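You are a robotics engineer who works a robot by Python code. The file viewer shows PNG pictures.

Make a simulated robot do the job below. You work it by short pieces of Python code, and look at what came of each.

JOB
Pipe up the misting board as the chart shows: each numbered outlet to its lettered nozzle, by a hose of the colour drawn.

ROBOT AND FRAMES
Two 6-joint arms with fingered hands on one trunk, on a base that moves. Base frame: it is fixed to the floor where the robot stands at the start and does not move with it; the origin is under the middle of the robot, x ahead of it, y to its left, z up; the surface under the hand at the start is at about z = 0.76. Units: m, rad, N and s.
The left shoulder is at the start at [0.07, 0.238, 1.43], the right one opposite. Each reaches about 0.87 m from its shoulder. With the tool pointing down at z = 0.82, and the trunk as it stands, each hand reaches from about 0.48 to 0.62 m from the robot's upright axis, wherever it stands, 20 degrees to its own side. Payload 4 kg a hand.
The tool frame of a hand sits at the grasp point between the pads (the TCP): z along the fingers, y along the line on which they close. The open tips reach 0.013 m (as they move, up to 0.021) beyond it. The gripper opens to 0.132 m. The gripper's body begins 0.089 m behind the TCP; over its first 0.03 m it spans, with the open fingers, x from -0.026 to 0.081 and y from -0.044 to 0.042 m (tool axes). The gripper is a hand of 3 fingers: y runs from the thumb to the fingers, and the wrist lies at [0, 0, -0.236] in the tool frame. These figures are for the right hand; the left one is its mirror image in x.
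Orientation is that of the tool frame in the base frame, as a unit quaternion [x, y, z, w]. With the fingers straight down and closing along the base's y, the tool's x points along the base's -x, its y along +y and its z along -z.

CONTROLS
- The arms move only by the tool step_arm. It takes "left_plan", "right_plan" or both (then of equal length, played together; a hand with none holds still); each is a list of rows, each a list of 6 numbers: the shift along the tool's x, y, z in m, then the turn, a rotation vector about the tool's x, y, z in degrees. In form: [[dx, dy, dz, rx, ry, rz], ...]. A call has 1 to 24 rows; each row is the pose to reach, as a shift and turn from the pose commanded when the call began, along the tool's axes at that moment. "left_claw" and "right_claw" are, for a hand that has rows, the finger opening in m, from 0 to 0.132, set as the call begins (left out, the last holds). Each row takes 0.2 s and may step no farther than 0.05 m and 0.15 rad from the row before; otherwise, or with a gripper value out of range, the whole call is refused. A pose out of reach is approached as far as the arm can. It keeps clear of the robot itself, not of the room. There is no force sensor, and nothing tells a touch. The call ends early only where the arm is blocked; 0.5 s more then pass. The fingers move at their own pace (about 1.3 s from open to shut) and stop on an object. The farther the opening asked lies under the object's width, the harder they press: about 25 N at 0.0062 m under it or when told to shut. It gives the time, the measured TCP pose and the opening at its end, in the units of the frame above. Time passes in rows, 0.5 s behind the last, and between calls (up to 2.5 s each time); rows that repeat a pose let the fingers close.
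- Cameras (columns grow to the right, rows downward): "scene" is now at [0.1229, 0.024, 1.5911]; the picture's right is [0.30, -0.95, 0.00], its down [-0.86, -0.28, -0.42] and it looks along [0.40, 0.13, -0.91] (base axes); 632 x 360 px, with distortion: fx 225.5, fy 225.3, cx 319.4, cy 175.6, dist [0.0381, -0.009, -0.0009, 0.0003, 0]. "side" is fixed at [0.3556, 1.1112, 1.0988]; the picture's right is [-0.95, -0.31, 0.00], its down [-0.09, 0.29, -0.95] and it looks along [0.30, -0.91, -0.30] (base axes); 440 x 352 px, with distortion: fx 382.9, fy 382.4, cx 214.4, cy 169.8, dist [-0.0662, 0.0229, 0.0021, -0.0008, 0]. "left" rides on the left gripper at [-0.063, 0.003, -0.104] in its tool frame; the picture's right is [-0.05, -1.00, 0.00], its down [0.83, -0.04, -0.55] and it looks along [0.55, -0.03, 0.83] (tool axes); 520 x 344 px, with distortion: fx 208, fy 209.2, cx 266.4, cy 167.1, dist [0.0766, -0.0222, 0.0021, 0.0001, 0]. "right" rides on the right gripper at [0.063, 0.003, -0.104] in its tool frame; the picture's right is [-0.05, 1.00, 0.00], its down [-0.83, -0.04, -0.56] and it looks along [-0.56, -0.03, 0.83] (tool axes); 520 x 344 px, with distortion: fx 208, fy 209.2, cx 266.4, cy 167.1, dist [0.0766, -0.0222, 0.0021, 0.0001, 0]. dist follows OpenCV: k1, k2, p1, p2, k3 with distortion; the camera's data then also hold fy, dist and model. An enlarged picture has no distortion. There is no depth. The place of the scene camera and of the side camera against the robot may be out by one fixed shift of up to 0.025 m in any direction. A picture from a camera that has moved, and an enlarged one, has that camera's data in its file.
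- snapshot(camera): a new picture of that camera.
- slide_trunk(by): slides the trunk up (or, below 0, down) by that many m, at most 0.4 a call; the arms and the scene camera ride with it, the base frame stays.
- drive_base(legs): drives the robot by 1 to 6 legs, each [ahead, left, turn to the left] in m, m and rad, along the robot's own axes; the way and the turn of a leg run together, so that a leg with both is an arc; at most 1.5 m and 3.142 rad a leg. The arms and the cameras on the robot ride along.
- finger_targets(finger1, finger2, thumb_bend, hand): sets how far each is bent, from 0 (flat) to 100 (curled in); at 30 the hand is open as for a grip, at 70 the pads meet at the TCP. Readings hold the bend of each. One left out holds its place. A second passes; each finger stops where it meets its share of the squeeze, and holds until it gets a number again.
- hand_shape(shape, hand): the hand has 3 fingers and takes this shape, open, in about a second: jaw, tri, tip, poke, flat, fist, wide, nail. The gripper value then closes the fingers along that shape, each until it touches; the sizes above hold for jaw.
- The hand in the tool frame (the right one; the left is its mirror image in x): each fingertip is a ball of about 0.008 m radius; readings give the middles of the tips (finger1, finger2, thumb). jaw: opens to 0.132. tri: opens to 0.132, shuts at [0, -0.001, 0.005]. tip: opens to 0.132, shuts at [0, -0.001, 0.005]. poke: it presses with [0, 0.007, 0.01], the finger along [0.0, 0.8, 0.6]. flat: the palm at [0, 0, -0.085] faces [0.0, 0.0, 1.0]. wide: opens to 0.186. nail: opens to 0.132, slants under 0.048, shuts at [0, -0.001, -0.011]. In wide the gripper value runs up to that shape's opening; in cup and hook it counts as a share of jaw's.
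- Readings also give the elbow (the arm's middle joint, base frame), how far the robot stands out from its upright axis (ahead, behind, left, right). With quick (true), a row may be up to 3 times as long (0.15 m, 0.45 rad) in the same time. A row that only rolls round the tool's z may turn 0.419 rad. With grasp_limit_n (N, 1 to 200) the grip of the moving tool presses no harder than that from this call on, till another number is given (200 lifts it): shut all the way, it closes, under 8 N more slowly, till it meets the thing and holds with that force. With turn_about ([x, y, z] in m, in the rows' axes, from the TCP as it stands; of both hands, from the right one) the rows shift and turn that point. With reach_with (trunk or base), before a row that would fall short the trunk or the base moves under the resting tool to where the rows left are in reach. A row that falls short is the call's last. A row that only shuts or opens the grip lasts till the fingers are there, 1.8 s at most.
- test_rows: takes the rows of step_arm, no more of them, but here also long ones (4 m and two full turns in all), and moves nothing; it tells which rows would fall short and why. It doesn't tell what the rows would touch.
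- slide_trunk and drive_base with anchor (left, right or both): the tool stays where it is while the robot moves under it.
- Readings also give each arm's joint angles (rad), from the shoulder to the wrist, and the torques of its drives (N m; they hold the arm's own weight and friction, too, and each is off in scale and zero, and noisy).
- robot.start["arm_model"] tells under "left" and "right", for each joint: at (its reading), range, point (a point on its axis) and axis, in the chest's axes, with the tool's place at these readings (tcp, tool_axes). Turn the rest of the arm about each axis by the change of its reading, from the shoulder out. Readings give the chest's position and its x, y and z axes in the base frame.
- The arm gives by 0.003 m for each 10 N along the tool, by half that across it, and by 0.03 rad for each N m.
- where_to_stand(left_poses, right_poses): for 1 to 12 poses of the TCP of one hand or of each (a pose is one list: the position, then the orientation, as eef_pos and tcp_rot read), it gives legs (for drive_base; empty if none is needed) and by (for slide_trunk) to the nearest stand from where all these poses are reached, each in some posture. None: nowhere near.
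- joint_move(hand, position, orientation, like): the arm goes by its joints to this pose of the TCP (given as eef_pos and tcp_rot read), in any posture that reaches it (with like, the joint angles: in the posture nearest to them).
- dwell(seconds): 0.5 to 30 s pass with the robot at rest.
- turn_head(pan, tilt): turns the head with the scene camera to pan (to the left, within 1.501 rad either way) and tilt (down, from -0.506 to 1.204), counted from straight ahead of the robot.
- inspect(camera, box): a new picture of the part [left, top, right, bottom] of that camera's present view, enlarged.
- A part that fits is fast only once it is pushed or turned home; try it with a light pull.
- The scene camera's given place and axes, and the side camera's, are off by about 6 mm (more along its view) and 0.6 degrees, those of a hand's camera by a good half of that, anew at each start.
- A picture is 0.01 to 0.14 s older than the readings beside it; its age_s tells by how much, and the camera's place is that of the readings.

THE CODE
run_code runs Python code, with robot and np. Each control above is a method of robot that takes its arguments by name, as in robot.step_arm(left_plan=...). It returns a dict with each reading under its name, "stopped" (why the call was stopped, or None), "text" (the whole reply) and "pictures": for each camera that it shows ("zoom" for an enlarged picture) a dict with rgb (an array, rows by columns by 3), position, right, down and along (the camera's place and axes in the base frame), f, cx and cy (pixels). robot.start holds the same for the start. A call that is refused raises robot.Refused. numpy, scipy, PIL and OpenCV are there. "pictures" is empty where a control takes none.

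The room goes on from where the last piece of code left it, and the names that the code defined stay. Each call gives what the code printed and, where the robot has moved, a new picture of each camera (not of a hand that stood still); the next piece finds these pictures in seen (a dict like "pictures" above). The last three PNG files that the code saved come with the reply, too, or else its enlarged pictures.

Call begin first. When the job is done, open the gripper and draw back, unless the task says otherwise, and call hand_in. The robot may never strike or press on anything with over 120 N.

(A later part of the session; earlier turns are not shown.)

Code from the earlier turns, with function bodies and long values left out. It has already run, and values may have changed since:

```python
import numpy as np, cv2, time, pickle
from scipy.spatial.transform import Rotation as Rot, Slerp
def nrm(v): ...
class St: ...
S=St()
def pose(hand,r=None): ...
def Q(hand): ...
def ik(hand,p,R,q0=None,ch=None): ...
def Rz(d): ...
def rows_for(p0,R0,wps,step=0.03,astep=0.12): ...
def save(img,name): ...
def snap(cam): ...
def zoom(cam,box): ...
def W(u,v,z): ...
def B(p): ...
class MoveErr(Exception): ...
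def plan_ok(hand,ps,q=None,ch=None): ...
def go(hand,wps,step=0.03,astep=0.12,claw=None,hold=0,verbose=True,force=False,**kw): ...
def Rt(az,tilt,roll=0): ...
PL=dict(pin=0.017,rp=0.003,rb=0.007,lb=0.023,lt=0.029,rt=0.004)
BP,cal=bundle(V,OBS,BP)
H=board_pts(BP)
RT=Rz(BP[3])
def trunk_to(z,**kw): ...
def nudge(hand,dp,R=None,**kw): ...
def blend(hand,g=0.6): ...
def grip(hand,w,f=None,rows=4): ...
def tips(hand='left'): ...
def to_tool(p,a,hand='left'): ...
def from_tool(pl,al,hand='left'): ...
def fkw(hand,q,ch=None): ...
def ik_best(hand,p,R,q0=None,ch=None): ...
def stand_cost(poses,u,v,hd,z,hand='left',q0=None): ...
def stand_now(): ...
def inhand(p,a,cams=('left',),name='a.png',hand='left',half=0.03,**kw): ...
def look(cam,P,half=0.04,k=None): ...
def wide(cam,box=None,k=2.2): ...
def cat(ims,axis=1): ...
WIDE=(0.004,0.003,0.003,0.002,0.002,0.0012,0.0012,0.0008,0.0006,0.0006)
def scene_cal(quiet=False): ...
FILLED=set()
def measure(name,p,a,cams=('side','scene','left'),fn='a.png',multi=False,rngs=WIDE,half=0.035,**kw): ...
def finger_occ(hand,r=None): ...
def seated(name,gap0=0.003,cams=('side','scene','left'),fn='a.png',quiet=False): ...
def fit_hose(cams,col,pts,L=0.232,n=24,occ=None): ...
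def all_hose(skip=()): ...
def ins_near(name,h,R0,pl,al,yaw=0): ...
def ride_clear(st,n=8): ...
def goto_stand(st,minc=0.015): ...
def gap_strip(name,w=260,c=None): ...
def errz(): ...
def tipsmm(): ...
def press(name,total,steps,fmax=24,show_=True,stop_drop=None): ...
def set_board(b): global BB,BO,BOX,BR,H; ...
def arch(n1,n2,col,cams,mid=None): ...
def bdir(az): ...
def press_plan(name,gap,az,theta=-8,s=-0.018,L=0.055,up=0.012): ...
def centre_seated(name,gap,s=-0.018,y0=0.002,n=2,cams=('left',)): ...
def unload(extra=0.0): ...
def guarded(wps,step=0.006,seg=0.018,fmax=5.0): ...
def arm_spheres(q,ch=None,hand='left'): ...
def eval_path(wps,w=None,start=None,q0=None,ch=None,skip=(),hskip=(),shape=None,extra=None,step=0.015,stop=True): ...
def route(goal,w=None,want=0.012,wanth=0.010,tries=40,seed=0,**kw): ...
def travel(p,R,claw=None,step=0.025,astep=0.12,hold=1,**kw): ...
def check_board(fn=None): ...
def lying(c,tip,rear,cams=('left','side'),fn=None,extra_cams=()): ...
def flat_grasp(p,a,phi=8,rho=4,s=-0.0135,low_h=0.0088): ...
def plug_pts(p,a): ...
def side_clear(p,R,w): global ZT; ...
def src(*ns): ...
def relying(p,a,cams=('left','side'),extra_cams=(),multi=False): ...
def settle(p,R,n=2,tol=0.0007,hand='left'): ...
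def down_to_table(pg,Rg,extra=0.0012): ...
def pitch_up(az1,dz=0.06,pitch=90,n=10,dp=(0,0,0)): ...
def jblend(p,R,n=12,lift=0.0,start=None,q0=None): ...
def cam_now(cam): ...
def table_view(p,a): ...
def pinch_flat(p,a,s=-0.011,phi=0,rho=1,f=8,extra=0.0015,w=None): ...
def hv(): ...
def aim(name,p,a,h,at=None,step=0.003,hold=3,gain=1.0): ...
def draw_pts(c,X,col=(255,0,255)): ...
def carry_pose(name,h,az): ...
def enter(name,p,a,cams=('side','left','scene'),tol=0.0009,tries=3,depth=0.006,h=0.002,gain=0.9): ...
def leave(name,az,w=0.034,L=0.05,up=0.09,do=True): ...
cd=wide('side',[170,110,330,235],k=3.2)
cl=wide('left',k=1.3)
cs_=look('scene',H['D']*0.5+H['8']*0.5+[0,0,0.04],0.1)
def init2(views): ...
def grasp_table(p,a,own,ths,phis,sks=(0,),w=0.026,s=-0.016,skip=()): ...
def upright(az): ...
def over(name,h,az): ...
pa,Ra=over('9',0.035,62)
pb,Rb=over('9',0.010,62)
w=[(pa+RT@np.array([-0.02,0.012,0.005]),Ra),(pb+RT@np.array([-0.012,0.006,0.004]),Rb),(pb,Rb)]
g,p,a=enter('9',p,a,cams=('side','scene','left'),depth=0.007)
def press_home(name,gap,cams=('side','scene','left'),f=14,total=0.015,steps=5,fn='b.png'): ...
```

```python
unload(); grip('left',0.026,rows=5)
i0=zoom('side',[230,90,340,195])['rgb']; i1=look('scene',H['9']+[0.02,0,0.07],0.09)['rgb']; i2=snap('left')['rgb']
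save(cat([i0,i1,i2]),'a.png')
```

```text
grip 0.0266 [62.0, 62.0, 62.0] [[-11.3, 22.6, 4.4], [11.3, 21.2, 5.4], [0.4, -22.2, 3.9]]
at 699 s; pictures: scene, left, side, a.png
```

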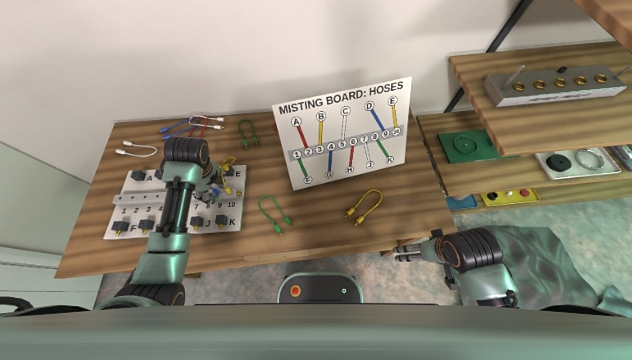

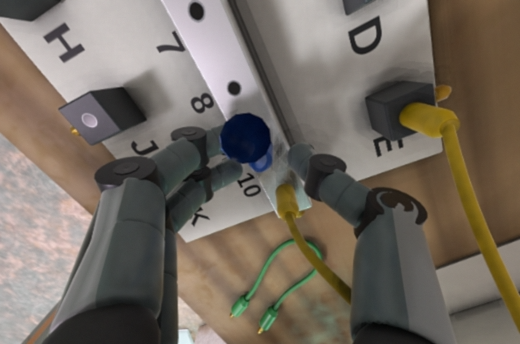

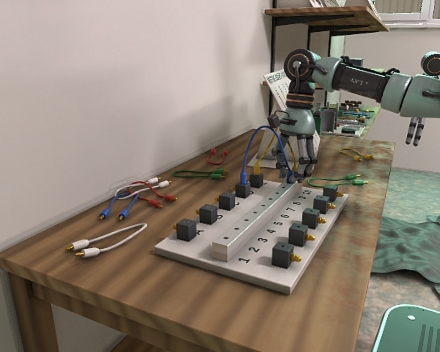

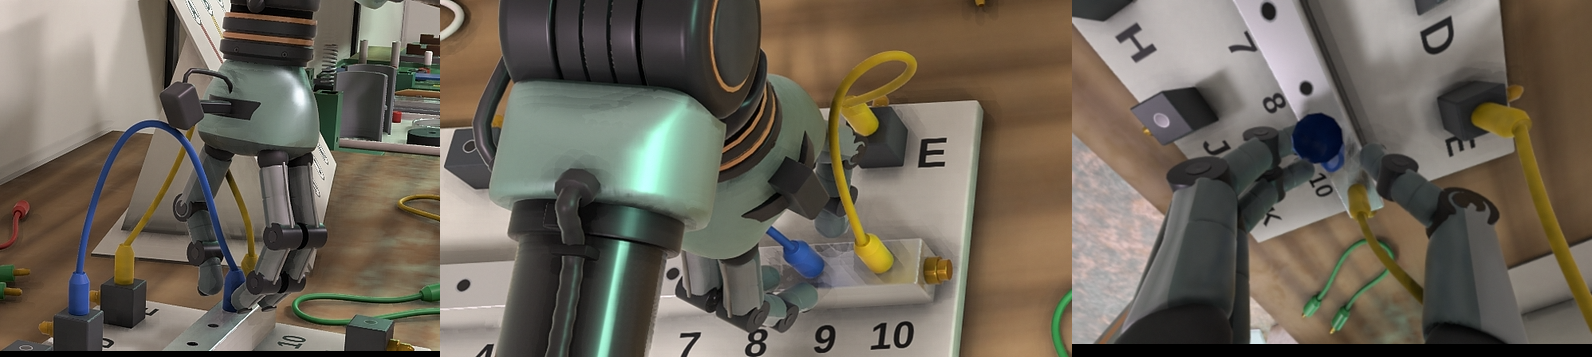

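```python
blend('left',0.5); FILLED.add('9'); p0,R0=S.cmd['left']
w=[(p0+[0,0,0.03],R0),(p0+RT@np.array([-0.02,0,0.07]),R0),(p0+RT@np.array([-0.04,0.0,0.13]),Rot.from_rotvec(RT[:,1]*np.radians(-12)).as_matrix()@R0)]
print(eval_path(w))
print(guarded(w,step=0.01,seg=0.02))
go('left',(W(-0.10,0.02,0.985),Rt(20,25)),step=0.02,hold=2)
cd=wide('side',[190,110,330,225],k=3.2); cs_=look('scene',H['9']+[0.03,0,0.05],0.11); cl=wide('left',k=1.3)
HOSES['9']=arch('D','9','blue',[cd,cs_,cl]); HOSES['10']=arch('E','10','yellow',[cd,cs_,cl],mid=HOSES['10'][24])
save(cat([cat([draw_pts(c,all_hose()) for c in (cd,cs_)]),cat([gap_strip(n) for n in ('D','9','E','10')])],0),'a.png')
_=check_board()
```

```text
{'c': np.float64(0.007242505170419095), 'hc': np.float64(-0.0101169822148552), 'qc': 0, 'q': array([-0.1199,  0.4118,  0.    ,  2.3099,  0.243 , -1.9387,  2.9409]), 'n': 10}
0.00336005952328229
Traceback (most recent call last):
  File "code154", line 5, in <module>
    go('left',(W(-0.10,0.02,0.985),Rt(20,25)),step=0.02,hold=2)
    ~~^^^^^^^^^^^^^^^^^^^^^^^^^^^^^^^^^^^^^^^^^^^^^^^^^^^^^^^^^
MoveErr: left unreachable err 0.0522 margin 0.000 jump 0.18 q [-0.5311  1.4765  0.      2.3613  0.6744 -1.3716  3.002 ]
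at 706 s; pictures: scene, left, side
```

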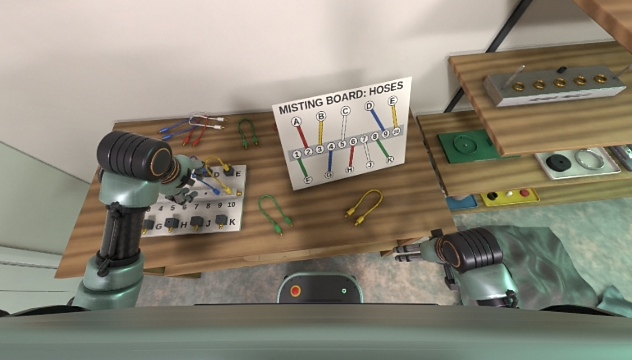

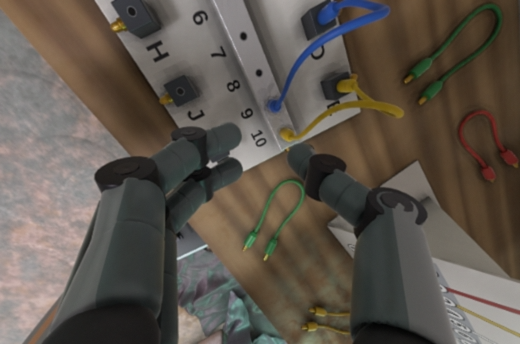

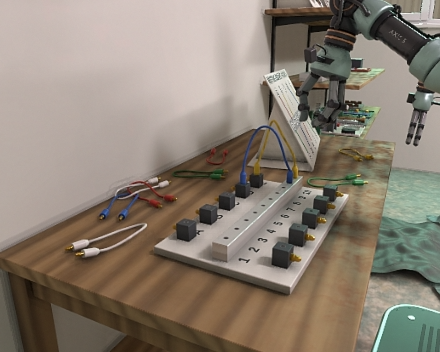

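```python
cd=wide('side',[190,110,330,225],k=3.2); cs_=look('scene',H['9']+[0.03,0,0.05],0.11); cl=wide('left',k=1.3)
HOSES['9']=arch('D','9','blue',[cd,cs_,cl]); HOSES['10']=arch('E','10','yellow',[cd,cs_,cl],mid=HOSES['10'][24])
save(cat([cat([draw_pts(c,all_hose()) for c in (cd,cs_,cl)]),cat([gap_strip(n) for n in ('D','9','E','10')])],0),'a.png')
_=check_board()
```

```text
board shift [-14.1  20.1] turn -2.64 [(14, [0.0, -0.0])]
at 706 s; pictures: a.png
```

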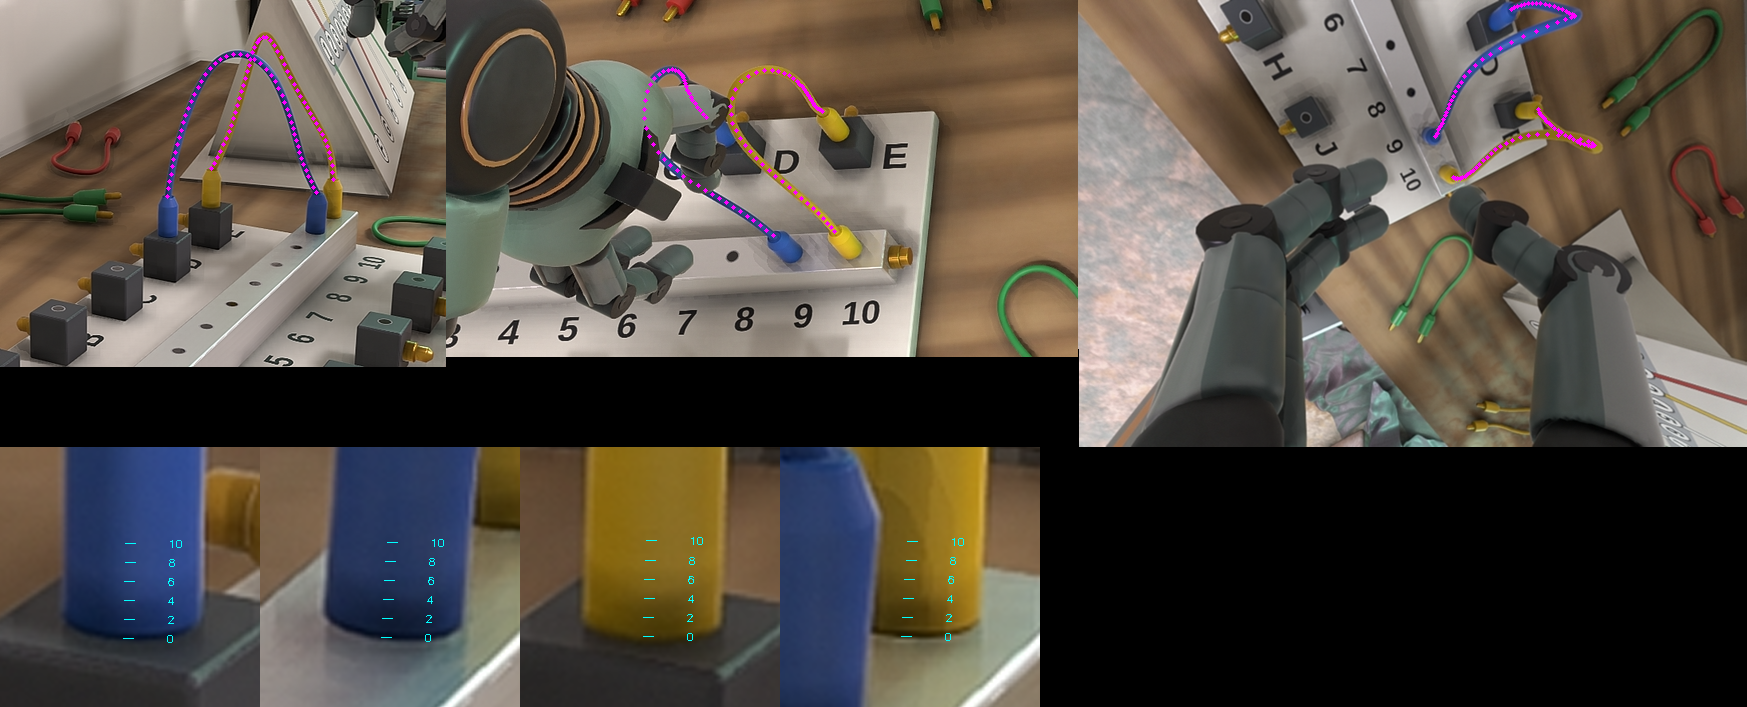

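```python
st=(-0.62,-0.55,0,1.34); print(ride_clear(st)); goto_stand(st)
travel(W(-0.165,-0.30,0.845),Rt(25,12),claw=0.024,hold=3)
scene_cal(quiet=True)
cl=wide('left',k=1.6); cs_=look('scene',W(-0.13,-0.29,0.77),0.1); save(cat([cl['rgb'],cs_['rgb']]),'a.png')
```

```text
[np.float64(0.052076051824919874), np.float64(0.05266446802879187)]
chest z 1.3363
base B [-0.6166 -0.5475] hd -0.31
route try 0 clear 67.6 hoses 176.6 qc 0.00 [-0.01 -0.04  0.    1.86 -0.12 -1.66  1.98]
left B [-0.1635 -0.2978  0.8435] err mm [ 1.5  2.2 -1.5] deg [-0.04 -0.09  0.28] w 0.0252 q [-0.01 -0.03  0.    1.86 -0.12 -1.66  1.99]
at 713 s; pictures: scene, right, left, side, a.png
```

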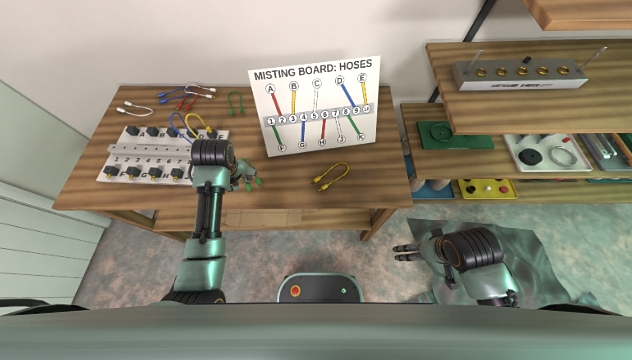

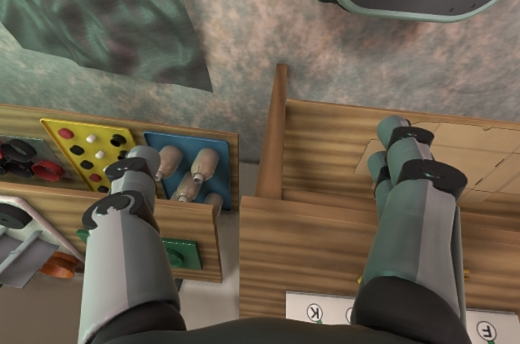

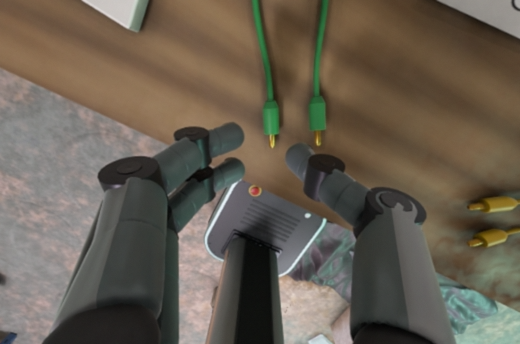

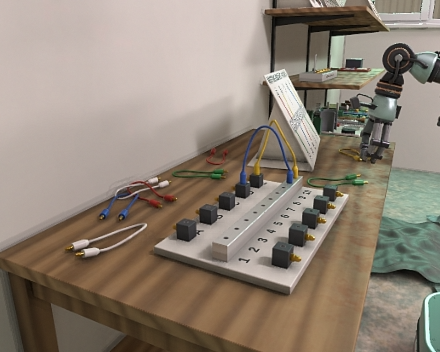

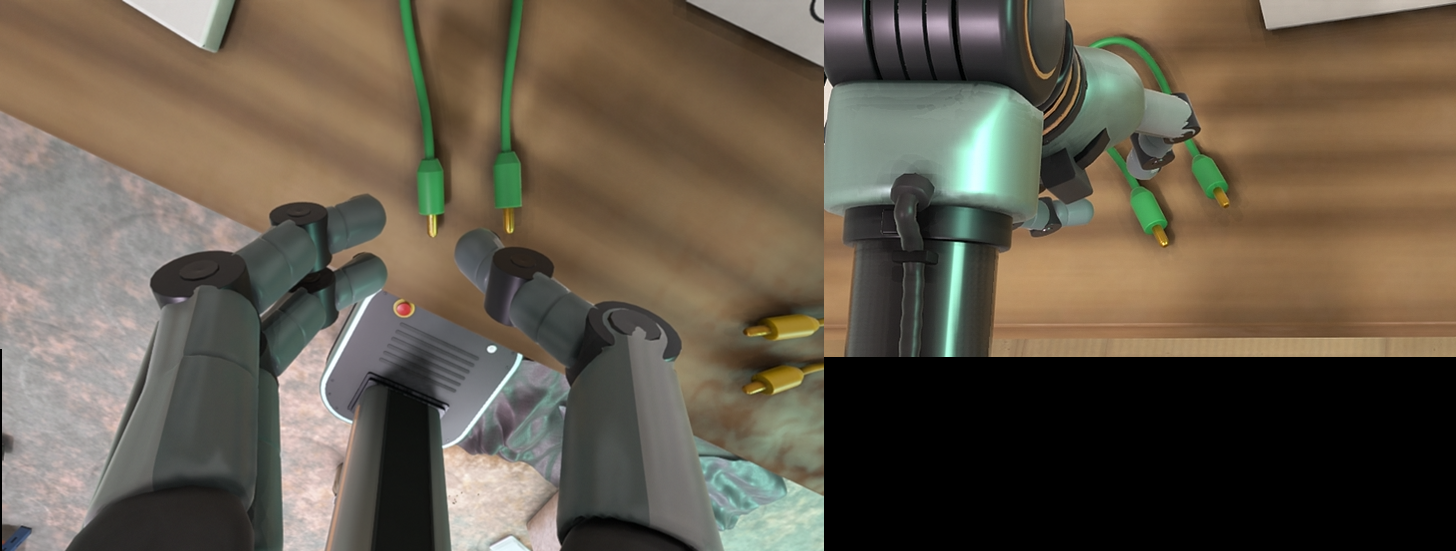

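```python
p1,a1,im=lying(cl,(509,233),(507,153),cams=('left','scene')); p2,a2,im2=lying(cl,(433,237),(430,159),cams=('left','scene'))
pg,Rg,d=flat_grasp(p1,a1,phi=2,rho=1,s=-0.011); print(B(pg),round(d*1000,1),side_clear(pg,Rg,0.022),hose_clear(pg,Rg,plug_pts(p2,a2),0.022))
travel(pg+[0,0,0.025],Rg,claw=0.022,hold=4)
p1,a1,im=relying(p1,a1,cams=('left','scene')); save(cat([im,im2]),'a.png'); print(tipsmm())
```

```text
score 6.62 plug B [-0.1381 -0.3397  0.7704] axis [-0.825 -0.536  0.176] inl [(56, 70), (63, 67)] shift [[0.4, -0.1]]
score 6.89 plug B [-0.1607 -0.305   0.7668] axis [-0.854 -0.521  0.009] inl [(64, 72), (62, 67)] shift [[0.1, -0.0]]
[-0.1287 -0.3337  0.7745] 1.0 0.05978714779843319 0.002767806699440873
route try 0 clear 24.8 hoses 148.5 qc 0.00 [ 0.26 -0.05  0.    1.4  -0.05 -1.7   2.16]
left B [-0.1275 -0.3311  0.7981] err mm [ 1.3  2.6 -1.4] deg [-0.05 -0.13 -0.28] w 0.0229 q [ 0.26 -0.05  0.    1.4  -0.04 -1.7   2.15]
plug B [-0.1384 -0.3392  0.7702] axis [-0.823 -0.536  0.188] inl [(54, 70), (66, 67)] shift [[0.2, 0.3]]
[[-11.5, 18.1, 4.7], [11.9, 19.2, 4.6], [0.5, -19.2, 4.1]]
at 717 s; pictures: scene, left, side, a.png
```

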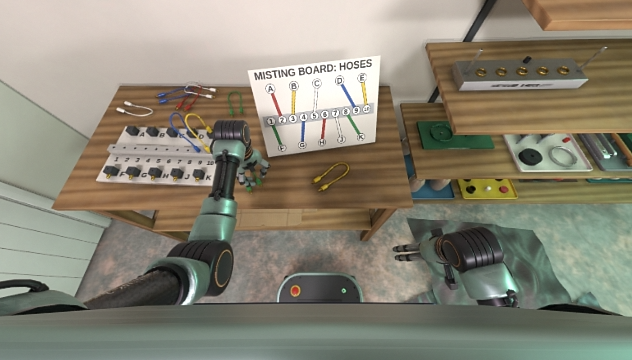

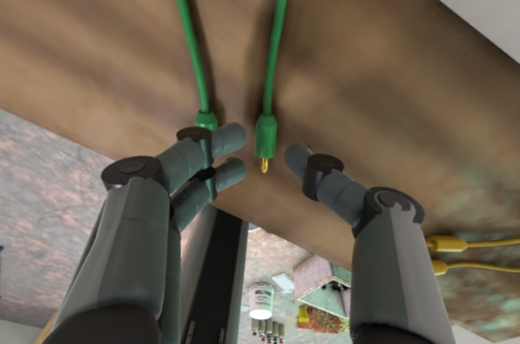

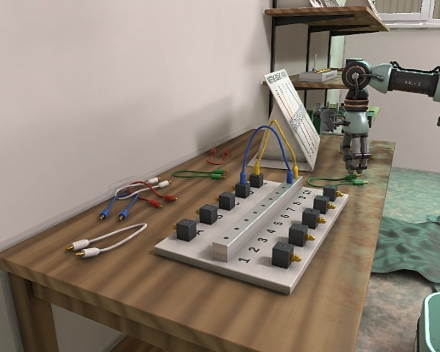

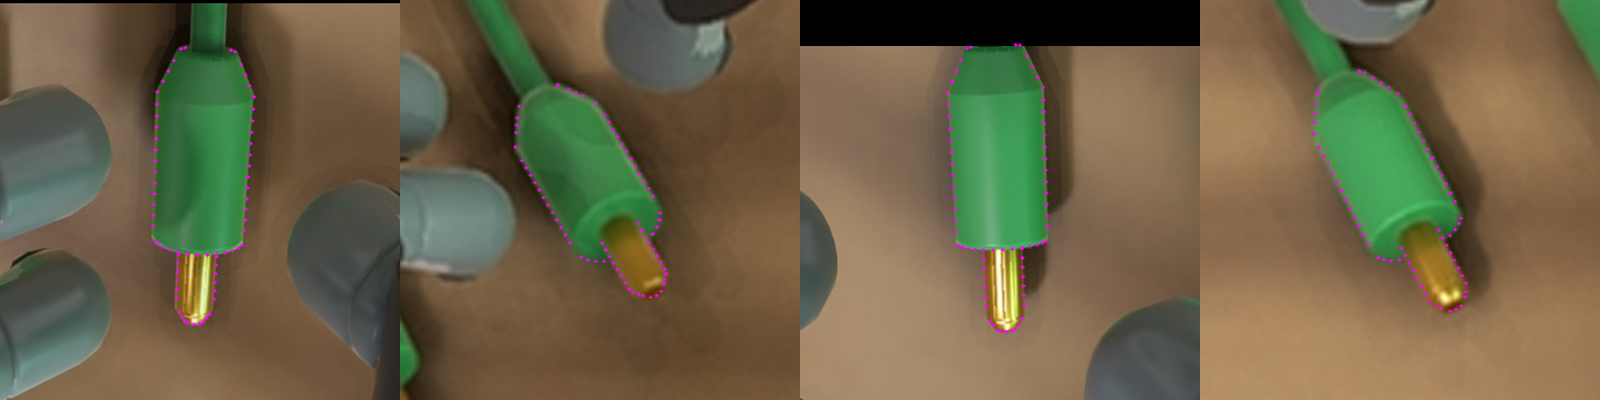

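```python
def held_ok(): return 0.0075<S.r['left_width']<0.014
def stand_up(end,az_end=0,az_mid=None,pitch=97,mid_dz=0.032,ims=None):
    """lift the flat-pinched plug and pitch the hand level; end: TCP (world) at the end"""
    ims=[] if ims is None else ims; blend('left',0.7); p0,R0=S.cmd['left']
    az0=np.degrees(np.arctan2(*(-R0[:,0]@RT)[1::-1])); az_mid=az_end+0.25*(az0-az_end) if az_mid is None else az_mid
    pm=p0+(end-p0)*[0.3,0.3,0]+[0,0,mid_dz]; mid=(pm,Rt(az_mid,45)); SL=Slerp([0,1],Rot.from_matrix([R0,mid[1]]))
    w0=[(p0+[0,0,0.008],R0)]+[(p0+[0,0,0.008]+(pm-p0-[0,0,0.008])*t,SL(t).as_matrix()) for t in(0.33,0.66,1)]
    qm=plan_ok('left',rows_for(p0,R0,w0,0.02,0.12))[3]
    w1=jblend(end,Rt(az_end,pitch),n=10,start=mid,q0=qm)
    r=eval_path(w0[1:]+w1,start=w0[0],w=0.011); print('clear %.1f hoses %.1f qc %.1f'%(r['c']*1000,min(r['hc'],1)*1000,r['qc']),np.round(r['q'],2))
    if r['c']<0.003 or r['hc']<0.005 or r['qc']>=50: raise MoveErr('bad path')
    for part in (w0[:2],w0[2:],w1[:5],w1[5:]):
        go('left',part,step=0.01,astep=0.08,hold=0,verbose=False); ims.append(hv()); print(tipsmm(),S.r['left_width'])
        if not held_ok(): break
    return ims
p1,a1,ims=pinch_flat(p1,a1,phi=2)
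try: stand_up(W(-0.155,-0.27,0.85),0,ims=ims)
finally: save(cat(ims),'a.png')
```

```text
tips z [0.7691 0.7699 0.7695] lag 0.8 grip point in tool [0.3 0.8 5.8] a [ 0.99  0.   -0.15] [(51, 70)]
grip 0.0097 [68.0, 68.0, 66.0] [[-12.5, 11.5, 4.7], [11.8, 11.6, 5.2], [0.1, -14.0, 3.5]]
held: grip point [1.2 0.1 5.8] a [ 0.98  0.1  -0.15] tips z [0.7691 0.7694 0.7705]
clear 9.0 hoses 150.0 qc 1.9 [-0.35  0.09  0.    1.3   0.06  0.74  1.61]
[[-11.9, 13.4, 4.1], [11.8, 11.6, 5.2], [-0.3, -15.0, 4.6]] 0.0097
[[-11.9, 13.4, 4.1], [11.8, 11.4, 5.5], [-0.3, -13.9, 3.8]] 0.009
[[-11.9, 13.4, 4.1], [11.8, 11.4, 5.5], [-0.3, -13.9, 3.8]] 0.0089
[[-11.9, 13.4, 4.1], [11.8, 11.4, 5.5], [-0.3, -13.9, 3.8]] 0.0089
at 733 s; pictures: scene, left, side, a.png
```

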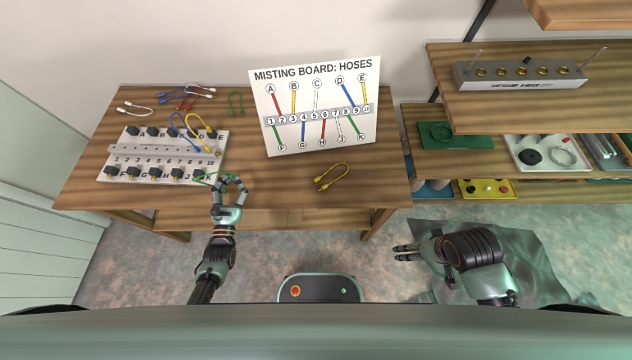

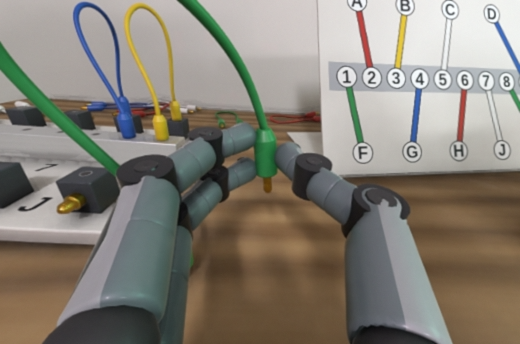

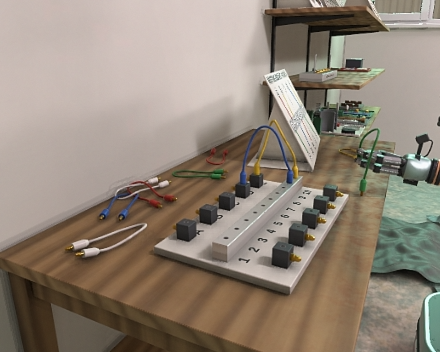

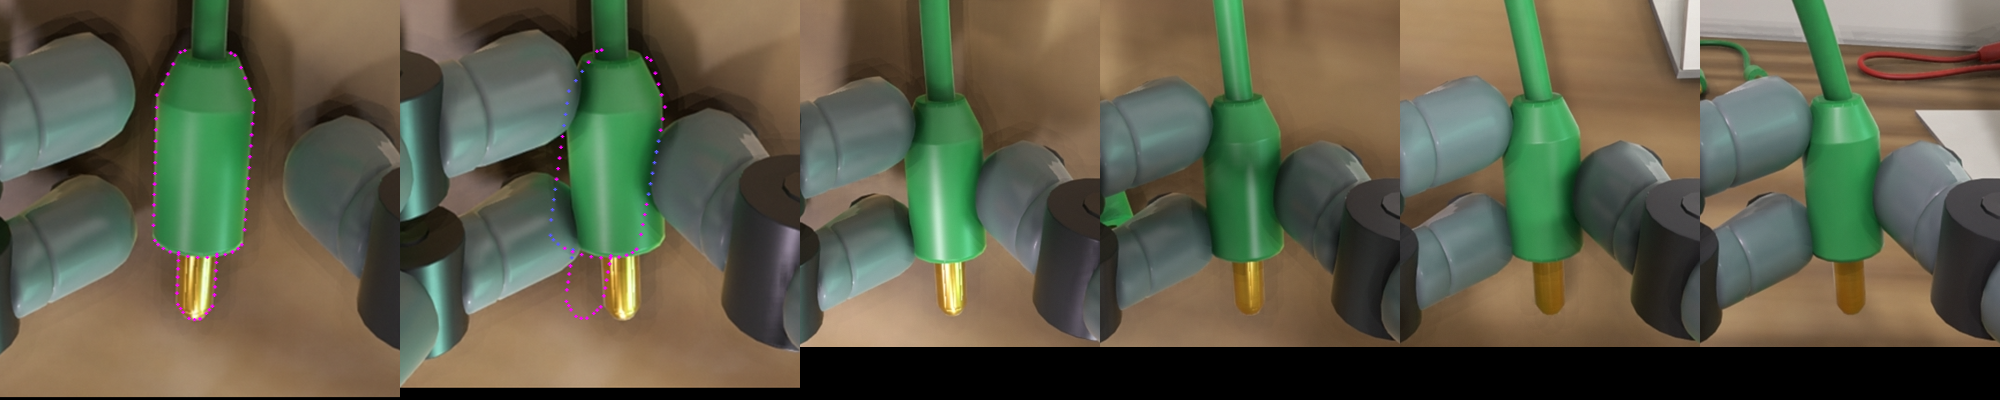

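```python
def level_over(name,h=0.010,lean=0.06,yaw=0):
    """carry the flat-pinched plug over a front nozzle; the plug leans a little so that the hand stays clear of the table"""
    at=RT@nrm([-lean,0,-1]); R0=Rz(yaw)@pose('left')[1]; a=R0@S.al; ax=np.cross(a,at); s=np.linalg.norm(ax)
    R=Rot.from_rotvec(ax/s*np.arcsin(s)).as_matrix()@R0; P=H[name]+[0,0,h]-R@(S.pl+S.al*PL['pin']); p0,Rc=S.cmd['left']
    zc=H[name][2]+0.085
    w=[(np.r_[p0[:2],max(zc,p0[2])],Rc),(np.r_[P[:2],zc]+RT@np.array([-0.01,0,0]),R),(P+[0,0,0.025],R),(P,R)]
    r=eval_path(w,w=0.011); print('clear %.1f hoses %.1f qc %.1f'%(r['c']*1000,min(r['hc'],1)*1000,r['qc']),np.round(r['q'],2))
    if r['c']<0.002 or r['qc']>=50: raise MoveErr('bad path')
    go('left',w[:3],step=0.012,astep=0.06,hold=2,verbose=False); go('left',w[3],step=0.006,hold=3,verbose=False); print(tipsmm(),S.r['left_width'])
    return at
S.pl,S.al=np.array([0.012,-0.0018,0.0045]),nrm([0.985,-0.05,-0.15])
p,a=from_tool(S.pl,S.al); p,a=inhand(p,a,cams=('left','scene','side'),name='b.png',rngs=WIDE)
at=level_over('K')
p,a=from_tool(S.pl,S.al); p,a,e=measure('K',p,a,cams=('left','scene','side'))
```

```text
plug B [-0.15   -0.2722  0.8372] axis [-0.042 -0.117 -0.992] inl [(42, 54), (35, 35), (8, 18)] shift [[-0.1, -0.6], [-0.1, -0.1]]
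tool p [11.8 -2.3  4.2] a [ 0.9815 -0.114  -0.154 ] theta 98.9 z at x=0: 6.1
tips s [-25.   -1.7 -10.5] r [13.4 13.6 13.1]
clear 17.6 hoses 74.9 qc 0.0 [-0.15  0.37  0.    0.99  0.1   0.82  1.75]
[[-11.9, 13.4, 4.1], [12.2, 10.7, 5.6], [-0.3, -13.9, 3.8]] 0.0089
plug B [-0.1094 -0.1276  0.8278] axis [-0.08  -0.013 -0.997] inl [(35, 52), (32, 33), (8, 18)] shift [[-0.0, -0.0], [-0.0, -0.0]]
tip-hole mm [-1.46 -0.29  7.7 ] tilt 4.7 holes [1, 6, 2]
at 740 s; pictures: scene, left, side, b.png, a.png
```

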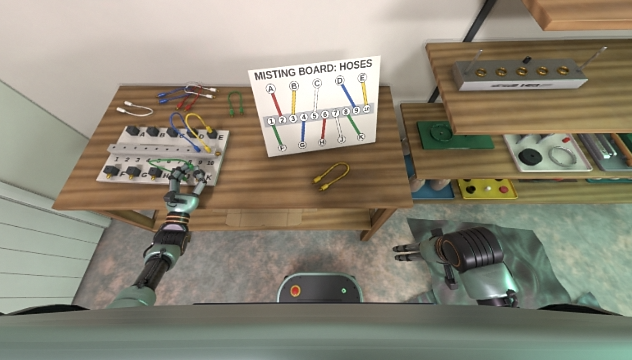

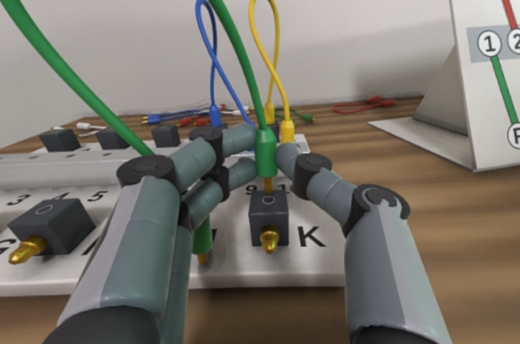

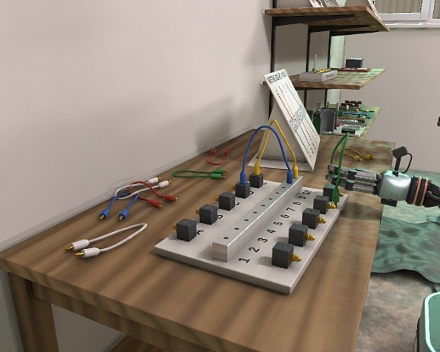

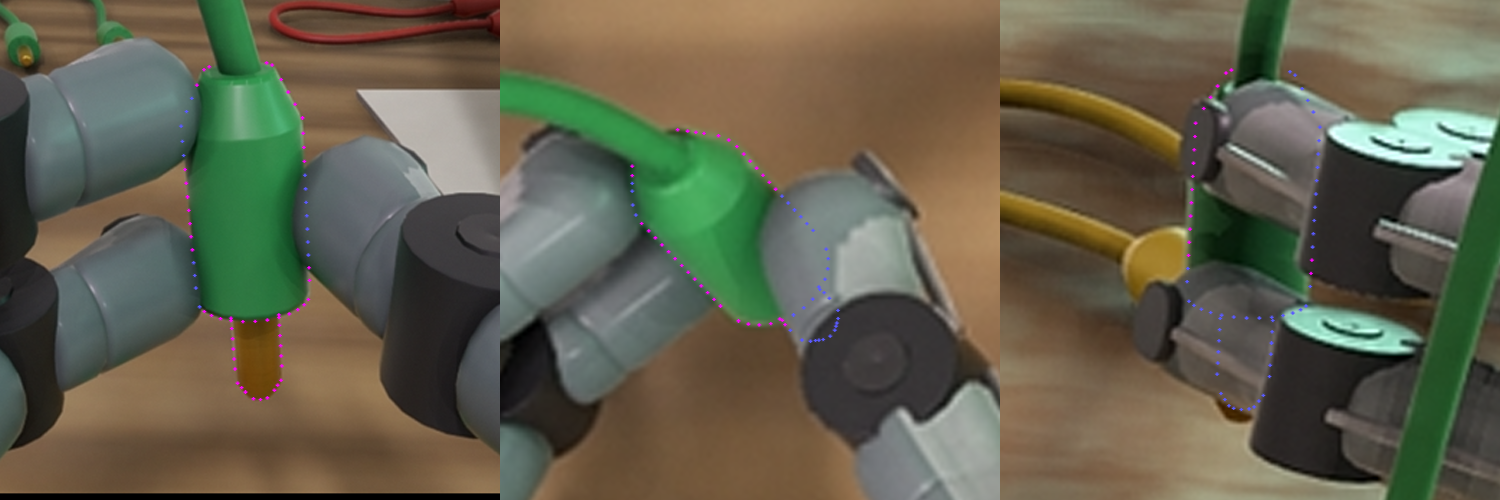

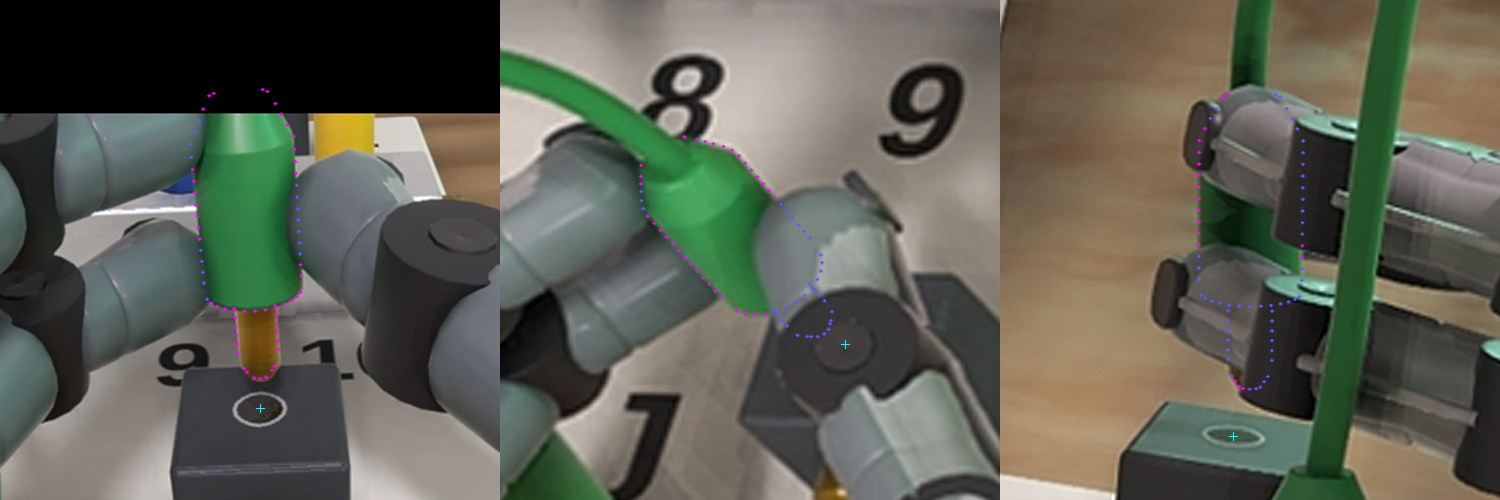

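```python
def level_in(name,p,a,at,cams=('left','scene','side')):
    for i in range(3):
        p,a=aim(name,p,a,0.002,at if i==0 else None); p,a,e=measure(name,p,a,cams=cams,fn=None)
        if np.linalg.norm(e[:2])<0.001: break
    if np.linalg.norm(e[:2])>0.0018: raise MoveErr('not aligned')
    S.pl,S.al=to_tool(p,a); ims=[hv()]
    nudge('left',np.r_[-e[:2]*0.6,-e[2]-0.0045],step=0.002,hold=3,verbose=False); ims.append(hv())
    g,p,a=seated(name,0.0095,cams=cams[:2],fn=None)
    if g>0.0115 or not held_ok(): save(cat(ims),'a.png'); raise MoveErr('pin not in')
    nudge('left',[0,0,-(g-0.0065)],step=0.0015,hold=3,verbose=False); ims.append(hv())
    g,p,a=seated(name,0.0065,cams=cams[:2],fn=None)
    if g>0.0075:
        nudge('left',[0,0,-(g-0.006)],step=0.0015,hold=3,verbose=False); ims.append(hv())
    grip('left',0.015,rows=4); grip('left',0.022,rows=4); ims.append(hv())
    g,p,a=seated(name,0.0065,cams=cams,fn=None); save(cat(ims),'a.png'); return g
g=level_in('K',p,a,RT@nrm([-0.03,0,-1]))
```

```text
plug B [-0.1082 -0.1269  0.8212] axis [-0.028 -0.003 -1.   ] inl [(33, 50), (31, 31), (10, 16)] shift [[0.0, -0.0], [0.0, -0.0]]
tip-hole mm [0.42 0.5  1.13] tilt 1.6 holes [1, 7, 1]
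K gap mm 11.0 axis [-0.032  0.012 -0.999] xy [ 0.7 -0.2] [(34, 44), (34, 35)]
K gap mm 8.32 axis [-0.063 -0.002 -0.998] xy [ 0.9 -0.6] [(33, 40), (31, 34)]
grip 0.0126 [66.0, 66.0, 66.0] [[-11.6, 16.0, 5.7], [12.0, 13.5, 6.3], [0.6, -16.9, 4.6]]
grip 0.0215 [63.0, 63.0, 64.0] [[-12.1, 19.1, 4.9], [11.8, 19.4, 4.1], [0.4, -19.5, 4.1]]
K gap mm 5.94 axis [-0.027 -0.007 -1.   ] xy [ 0.4 -0.4] [(42, 53), (43, 47), (15, 17)]
at 748 s; pictures: scene, left, side, a.png
```

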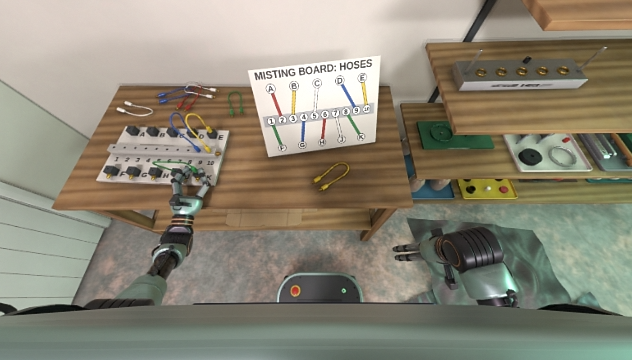

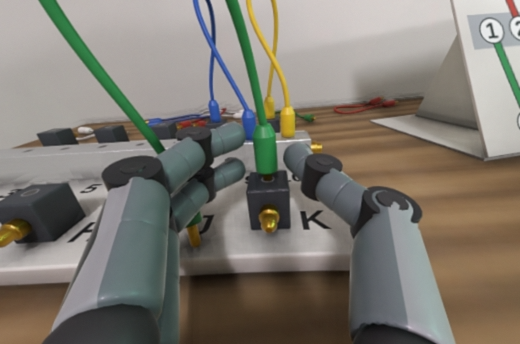

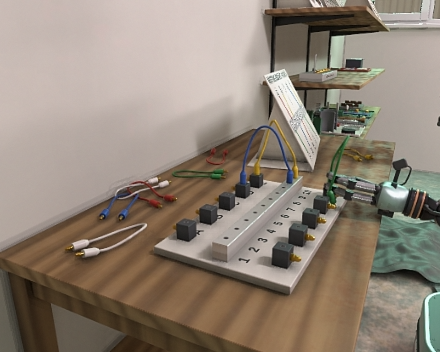

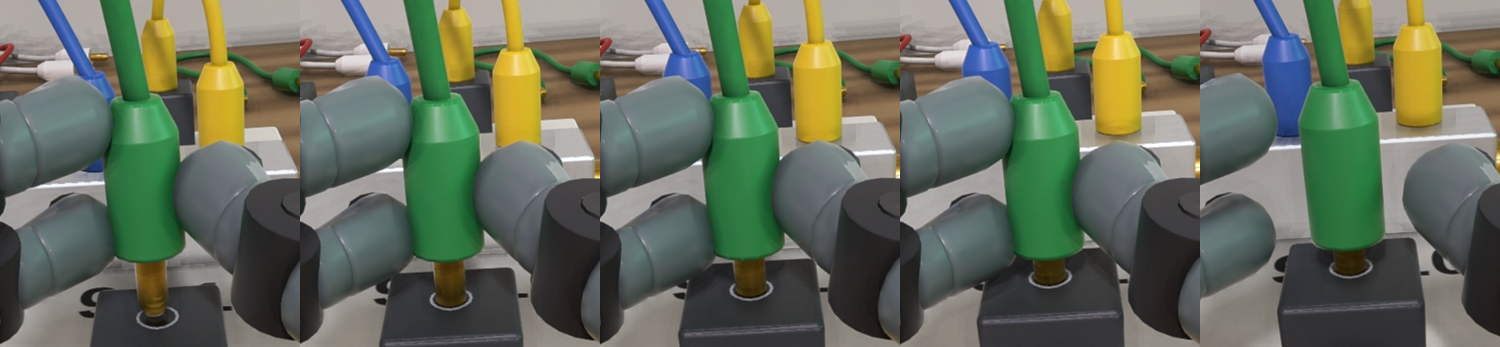

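```python
def level_out(name):
    blend('left',0.5); p0,R0=S.cmd['left']; back=-nrm(R0[:,2]*[1,1,0])
    print('lag',guarded((p0+back*0.045+[0,0,0.008],R0),step=0.008,seg=0.023))
    go('left',(p0+back*0.075+[0,0,0.04],R0),step=0.015,hold=2,verbose=False)
    P=H[name]+RT@np.array([0,0.035,0.045]); return [look('side',P,0.085),look('scene',P,0.085),wide('left',k=1.3)]
def fit_loop(name,col,cams,az,Z=None,pts=None):
    d=RT@np.array([np.cos(np.radians(az)),np.sin(np.radians(az)),0]); A=H[name]+[0,0,0.028+(0 if name in FILLED else 0.006)]; up=np.array([0,0,1.])
    Z=H[name]+d*0.045+[0,0,0.003] if Z is None else Z
    X=fit_hose(cams,col,pts or [A,A+d*0.008+up*0.04,A+d*0.045+up*0.08,A+d*0.075+up*0.04,Z],occ=finger_occ('left')); HOSES['cur']=X
    return X,cat([draw_pts(c,X) for c in cams])
cams=level_out('K')
X,im=fit_loop('K','green',cams,90); save(im,'a.png'); print(np.round(B(X[::6]),3))
```

```text
lag 0.0028239802943196015
[[-0.109 -0.127  0.84 ]
 [-0.113 -0.124  0.873]
 [-0.128 -0.119  0.902]
 [-0.143 -0.1    0.925]
 [-0.141 -0.07   0.92 ]
 [-0.125 -0.06   0.893]
 [-0.12  -0.064  0.862]
 [-0.123 -0.071  0.829]]
at 752 s; pictures: scene, left, side, a.png
```

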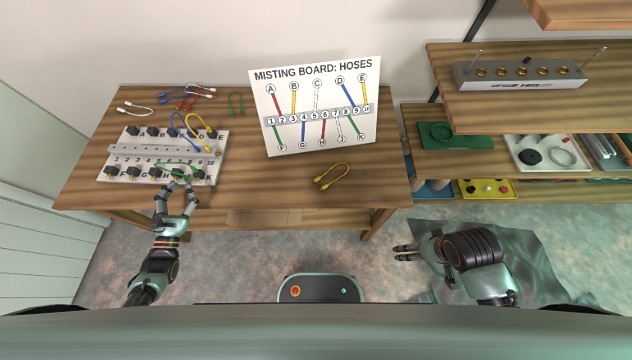

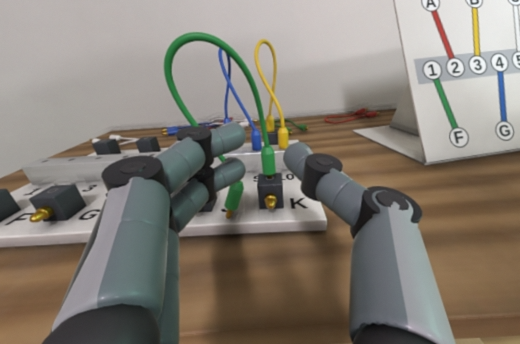

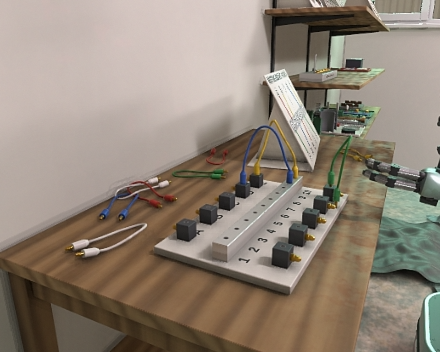

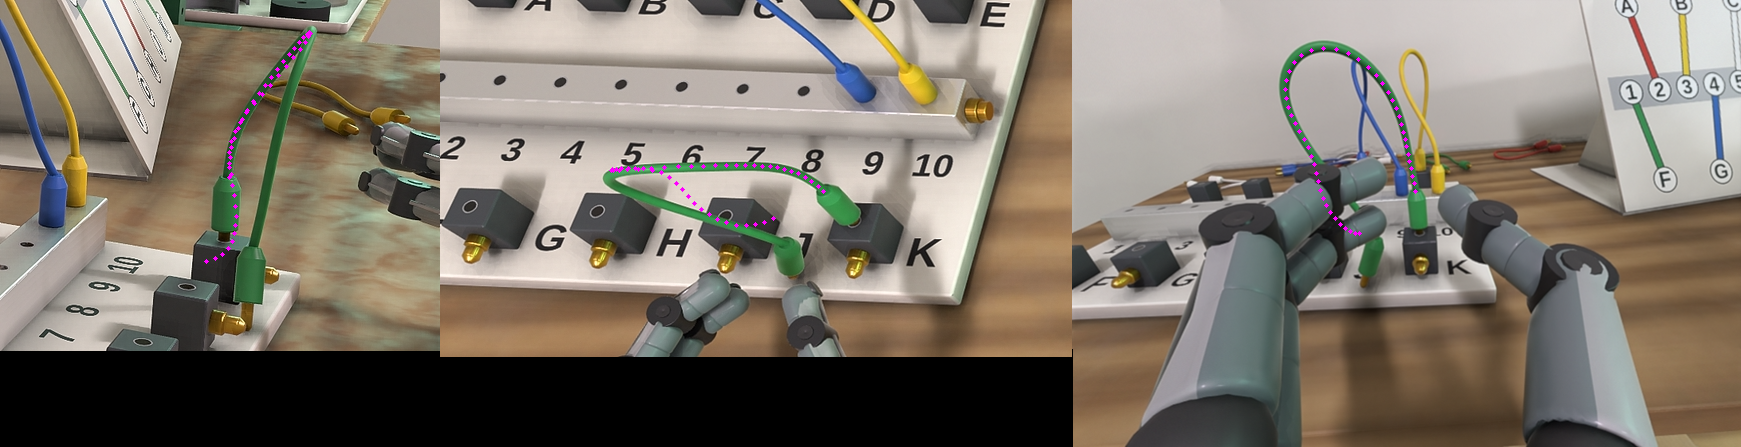

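```python
def swing_up(end,pitch=35,az=-5):
    p0,R0=S.cmd['left']; b=B(p0); mid=(W(min(b[0],-0.23),end[1],0.98),R0); qm=ik('left',*mid,Q('left'),None)[0]
    w=[mid]+jblend(W(*end),Rt(az,pitch),n=10,start=mid,q0=qm); r=eval_path(w); print('clear %.1f hoses %.1f qc %.1f'%(r['c']*1000,min(r['hc'],1)*1000,r['qc']))
    if r['c']<0.01 or r['hc']<0.008 or r['qc']>=50: raise MoveErr('bad path')
    go('left',w,step=0.03,astep=0.14,hold=0,verbose=False)
pg,Rg,ap=press_plan('K',g,-70,theta=-8); print(clearance(pg,Rg,0.028),hose_clear(pg,Rg,X[6:],0.028))
pK,RK,_=press_plan('K',0,-150,theta=-10)
print(stand_cost([ap[0],(pg,Rg),(pK+[0,0,0.08],RK),(pK,RK)],*stand_now()))
swing_up((-0.18,-0.19,0.985))
travel(*ap[0],claw=0.028); print(eval_path(ap[1:]+[(pg,Rg)]))
```

```text
(np.float64(0.015164742465845052), 15) 0.018314663882575424
(np.float64(6.9600107667110604), [array([ 0.4148,  0.3316,  0.    ,  1.6245,  0.2076, -2.0071,  0.2658]), array([ 0.329 ,  0.3699,  0.    ,  1.3283,  0.2145, -1.704 ,  0.205 ]), array([ 0.1994,  0.5581,  0.    ,  1.6716,  0.4825, -1.7061, -1.0508]), array([ 0.1681,  0.4627,  0.    ,  1.4836,  0.3837, -1.5046, -1.1276])])
clear 76.8 hoses 46.9 qc 52.2
Traceback (most recent call last):
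  File "code162", line 9, in <module>
    swing_up((-0.18,-0.19,0.985))
    ~~~~~~~~^^^^^^^^^^^^^^^^^^^^^
  File "code162", line 4, in swing_up
    if r['c']<0.01 or r['hc']<0.008 or r['qc']>=50: raise MoveErr('bad path')
                                                    ^^^^^^^^^^^^^^^^^^^^^^^^^
MoveErr: bad path
at 752 s; pictures: none, as the robot has not moved
```

```python
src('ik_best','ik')
def jroute(p,R,w=None,want=0.02,wanth=0.02,tries=60,seed=1,n=16,**kw):
    """a way in joint space (with a bulge if needed); exact through the straight wrist"""
    rng=np.random.default_rng(seed); p0,R0=S.cmd['left']; q0=ik('left',p0,R0,Q('left'),None)[0]; q1,e,m=ik_best('left',p,R,q0,None)
    if e>0.001: raise MoveErr(f'goal unreachable {e:.4f} {q1}')
    w=max(0.,S.r['left_width']) if w is None else w; hp=all_hose(); best=None
    want=min(want,*[clearance(a,b,w)[0]-0.002 for a,b in((p0,R0),(p,R))]); wanth=min(wanth,*[hose_clear(a,b,hp,w)-0.002 for a,b in((p0,R0),(p,R))])
    for t in range(tries):
        d=np.zeros(7) if t==0 else rng.normal(0,1,7)*[0.15,0.08,0,0.2,0,0,0]*(0.4+t/tries)
        ts=np.arange(1,n+1)/n; wps=[fkw('left',q0+(q1-q0)*x+d*np.sin(np.pi*x),None) for x in ts[:-1]]+[(np.asarray(p),R)]
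        r=eval_path(wps,w,step=0.03,**kw); s=max(0,want-r['c'])*1000+max(0,wanth-r['hc'])*500+r['qc']*2+np.linalg.norm(d)*3
        if best is None or s<best[0]: best=(s,wps,r)
        if r['c']>=want and r['hc']>=wanth and r['qc']<3.5: best=(s,wps,r); break
    r=best[2]; print('jroute try',t,'clear %.1f hoses %.1f qc %.2f'%(r['c']*1000,min(r['hc'],.999)*1000,r['qc']),np.round(r['q'],2))
    if r['c']<min(0.006,want) or r['hc']<min(0.004,wanth) or r['qc']>=50: raise MoveErr('no route')
    return best[1]
def jtravel(p,R,claw=None,step=0.03,astep=0.14,hold=1,**kw):
    return go('left',jroute(p,R,max(claw or 0,S.r['left_width'],0),**kw),claw=claw,step=step,astep=astep,hold=hold)
trunk_to(1.40)
print(stand_cost([ap[0],(pg,Rg),(pK+[0,0,0.08],RK),(pK,RK)],*stand_now()))
jtravel(*ap[0],claw=0.028); print(eval_path(ap[1:]+[(pg,Rg)]))
```

```text
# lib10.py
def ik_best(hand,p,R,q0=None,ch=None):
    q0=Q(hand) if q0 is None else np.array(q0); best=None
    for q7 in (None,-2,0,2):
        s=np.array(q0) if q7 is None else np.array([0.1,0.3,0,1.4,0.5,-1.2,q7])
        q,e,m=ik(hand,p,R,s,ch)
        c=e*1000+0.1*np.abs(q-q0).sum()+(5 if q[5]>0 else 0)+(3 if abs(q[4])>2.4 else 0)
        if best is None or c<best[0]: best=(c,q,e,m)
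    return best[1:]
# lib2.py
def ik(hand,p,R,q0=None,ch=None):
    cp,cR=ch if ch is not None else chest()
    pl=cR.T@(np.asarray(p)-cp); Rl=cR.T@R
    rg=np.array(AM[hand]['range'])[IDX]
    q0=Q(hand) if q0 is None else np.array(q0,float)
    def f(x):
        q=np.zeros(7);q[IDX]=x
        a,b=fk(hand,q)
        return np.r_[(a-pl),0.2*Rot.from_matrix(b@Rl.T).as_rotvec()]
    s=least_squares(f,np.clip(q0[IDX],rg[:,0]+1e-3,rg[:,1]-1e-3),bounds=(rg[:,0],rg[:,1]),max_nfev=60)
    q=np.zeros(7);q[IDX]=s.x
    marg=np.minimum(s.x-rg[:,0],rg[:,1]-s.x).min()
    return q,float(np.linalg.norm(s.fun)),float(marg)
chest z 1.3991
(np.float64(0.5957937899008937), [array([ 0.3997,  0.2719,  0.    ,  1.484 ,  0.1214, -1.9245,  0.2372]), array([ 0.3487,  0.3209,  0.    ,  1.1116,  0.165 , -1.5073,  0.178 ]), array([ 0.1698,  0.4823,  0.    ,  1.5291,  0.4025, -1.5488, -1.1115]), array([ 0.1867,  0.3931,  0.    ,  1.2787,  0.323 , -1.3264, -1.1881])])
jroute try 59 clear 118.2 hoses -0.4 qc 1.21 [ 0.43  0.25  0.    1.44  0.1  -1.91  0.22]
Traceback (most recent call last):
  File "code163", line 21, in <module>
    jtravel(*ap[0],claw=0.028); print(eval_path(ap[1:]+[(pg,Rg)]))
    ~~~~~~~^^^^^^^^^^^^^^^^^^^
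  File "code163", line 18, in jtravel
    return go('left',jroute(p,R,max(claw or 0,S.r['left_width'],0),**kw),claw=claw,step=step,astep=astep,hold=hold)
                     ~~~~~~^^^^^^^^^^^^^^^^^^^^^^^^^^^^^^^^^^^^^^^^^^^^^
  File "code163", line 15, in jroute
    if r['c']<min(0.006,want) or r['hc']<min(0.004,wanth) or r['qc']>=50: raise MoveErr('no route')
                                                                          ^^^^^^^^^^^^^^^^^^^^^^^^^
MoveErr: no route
at 753 s; pictures: scene, right, left, side
```

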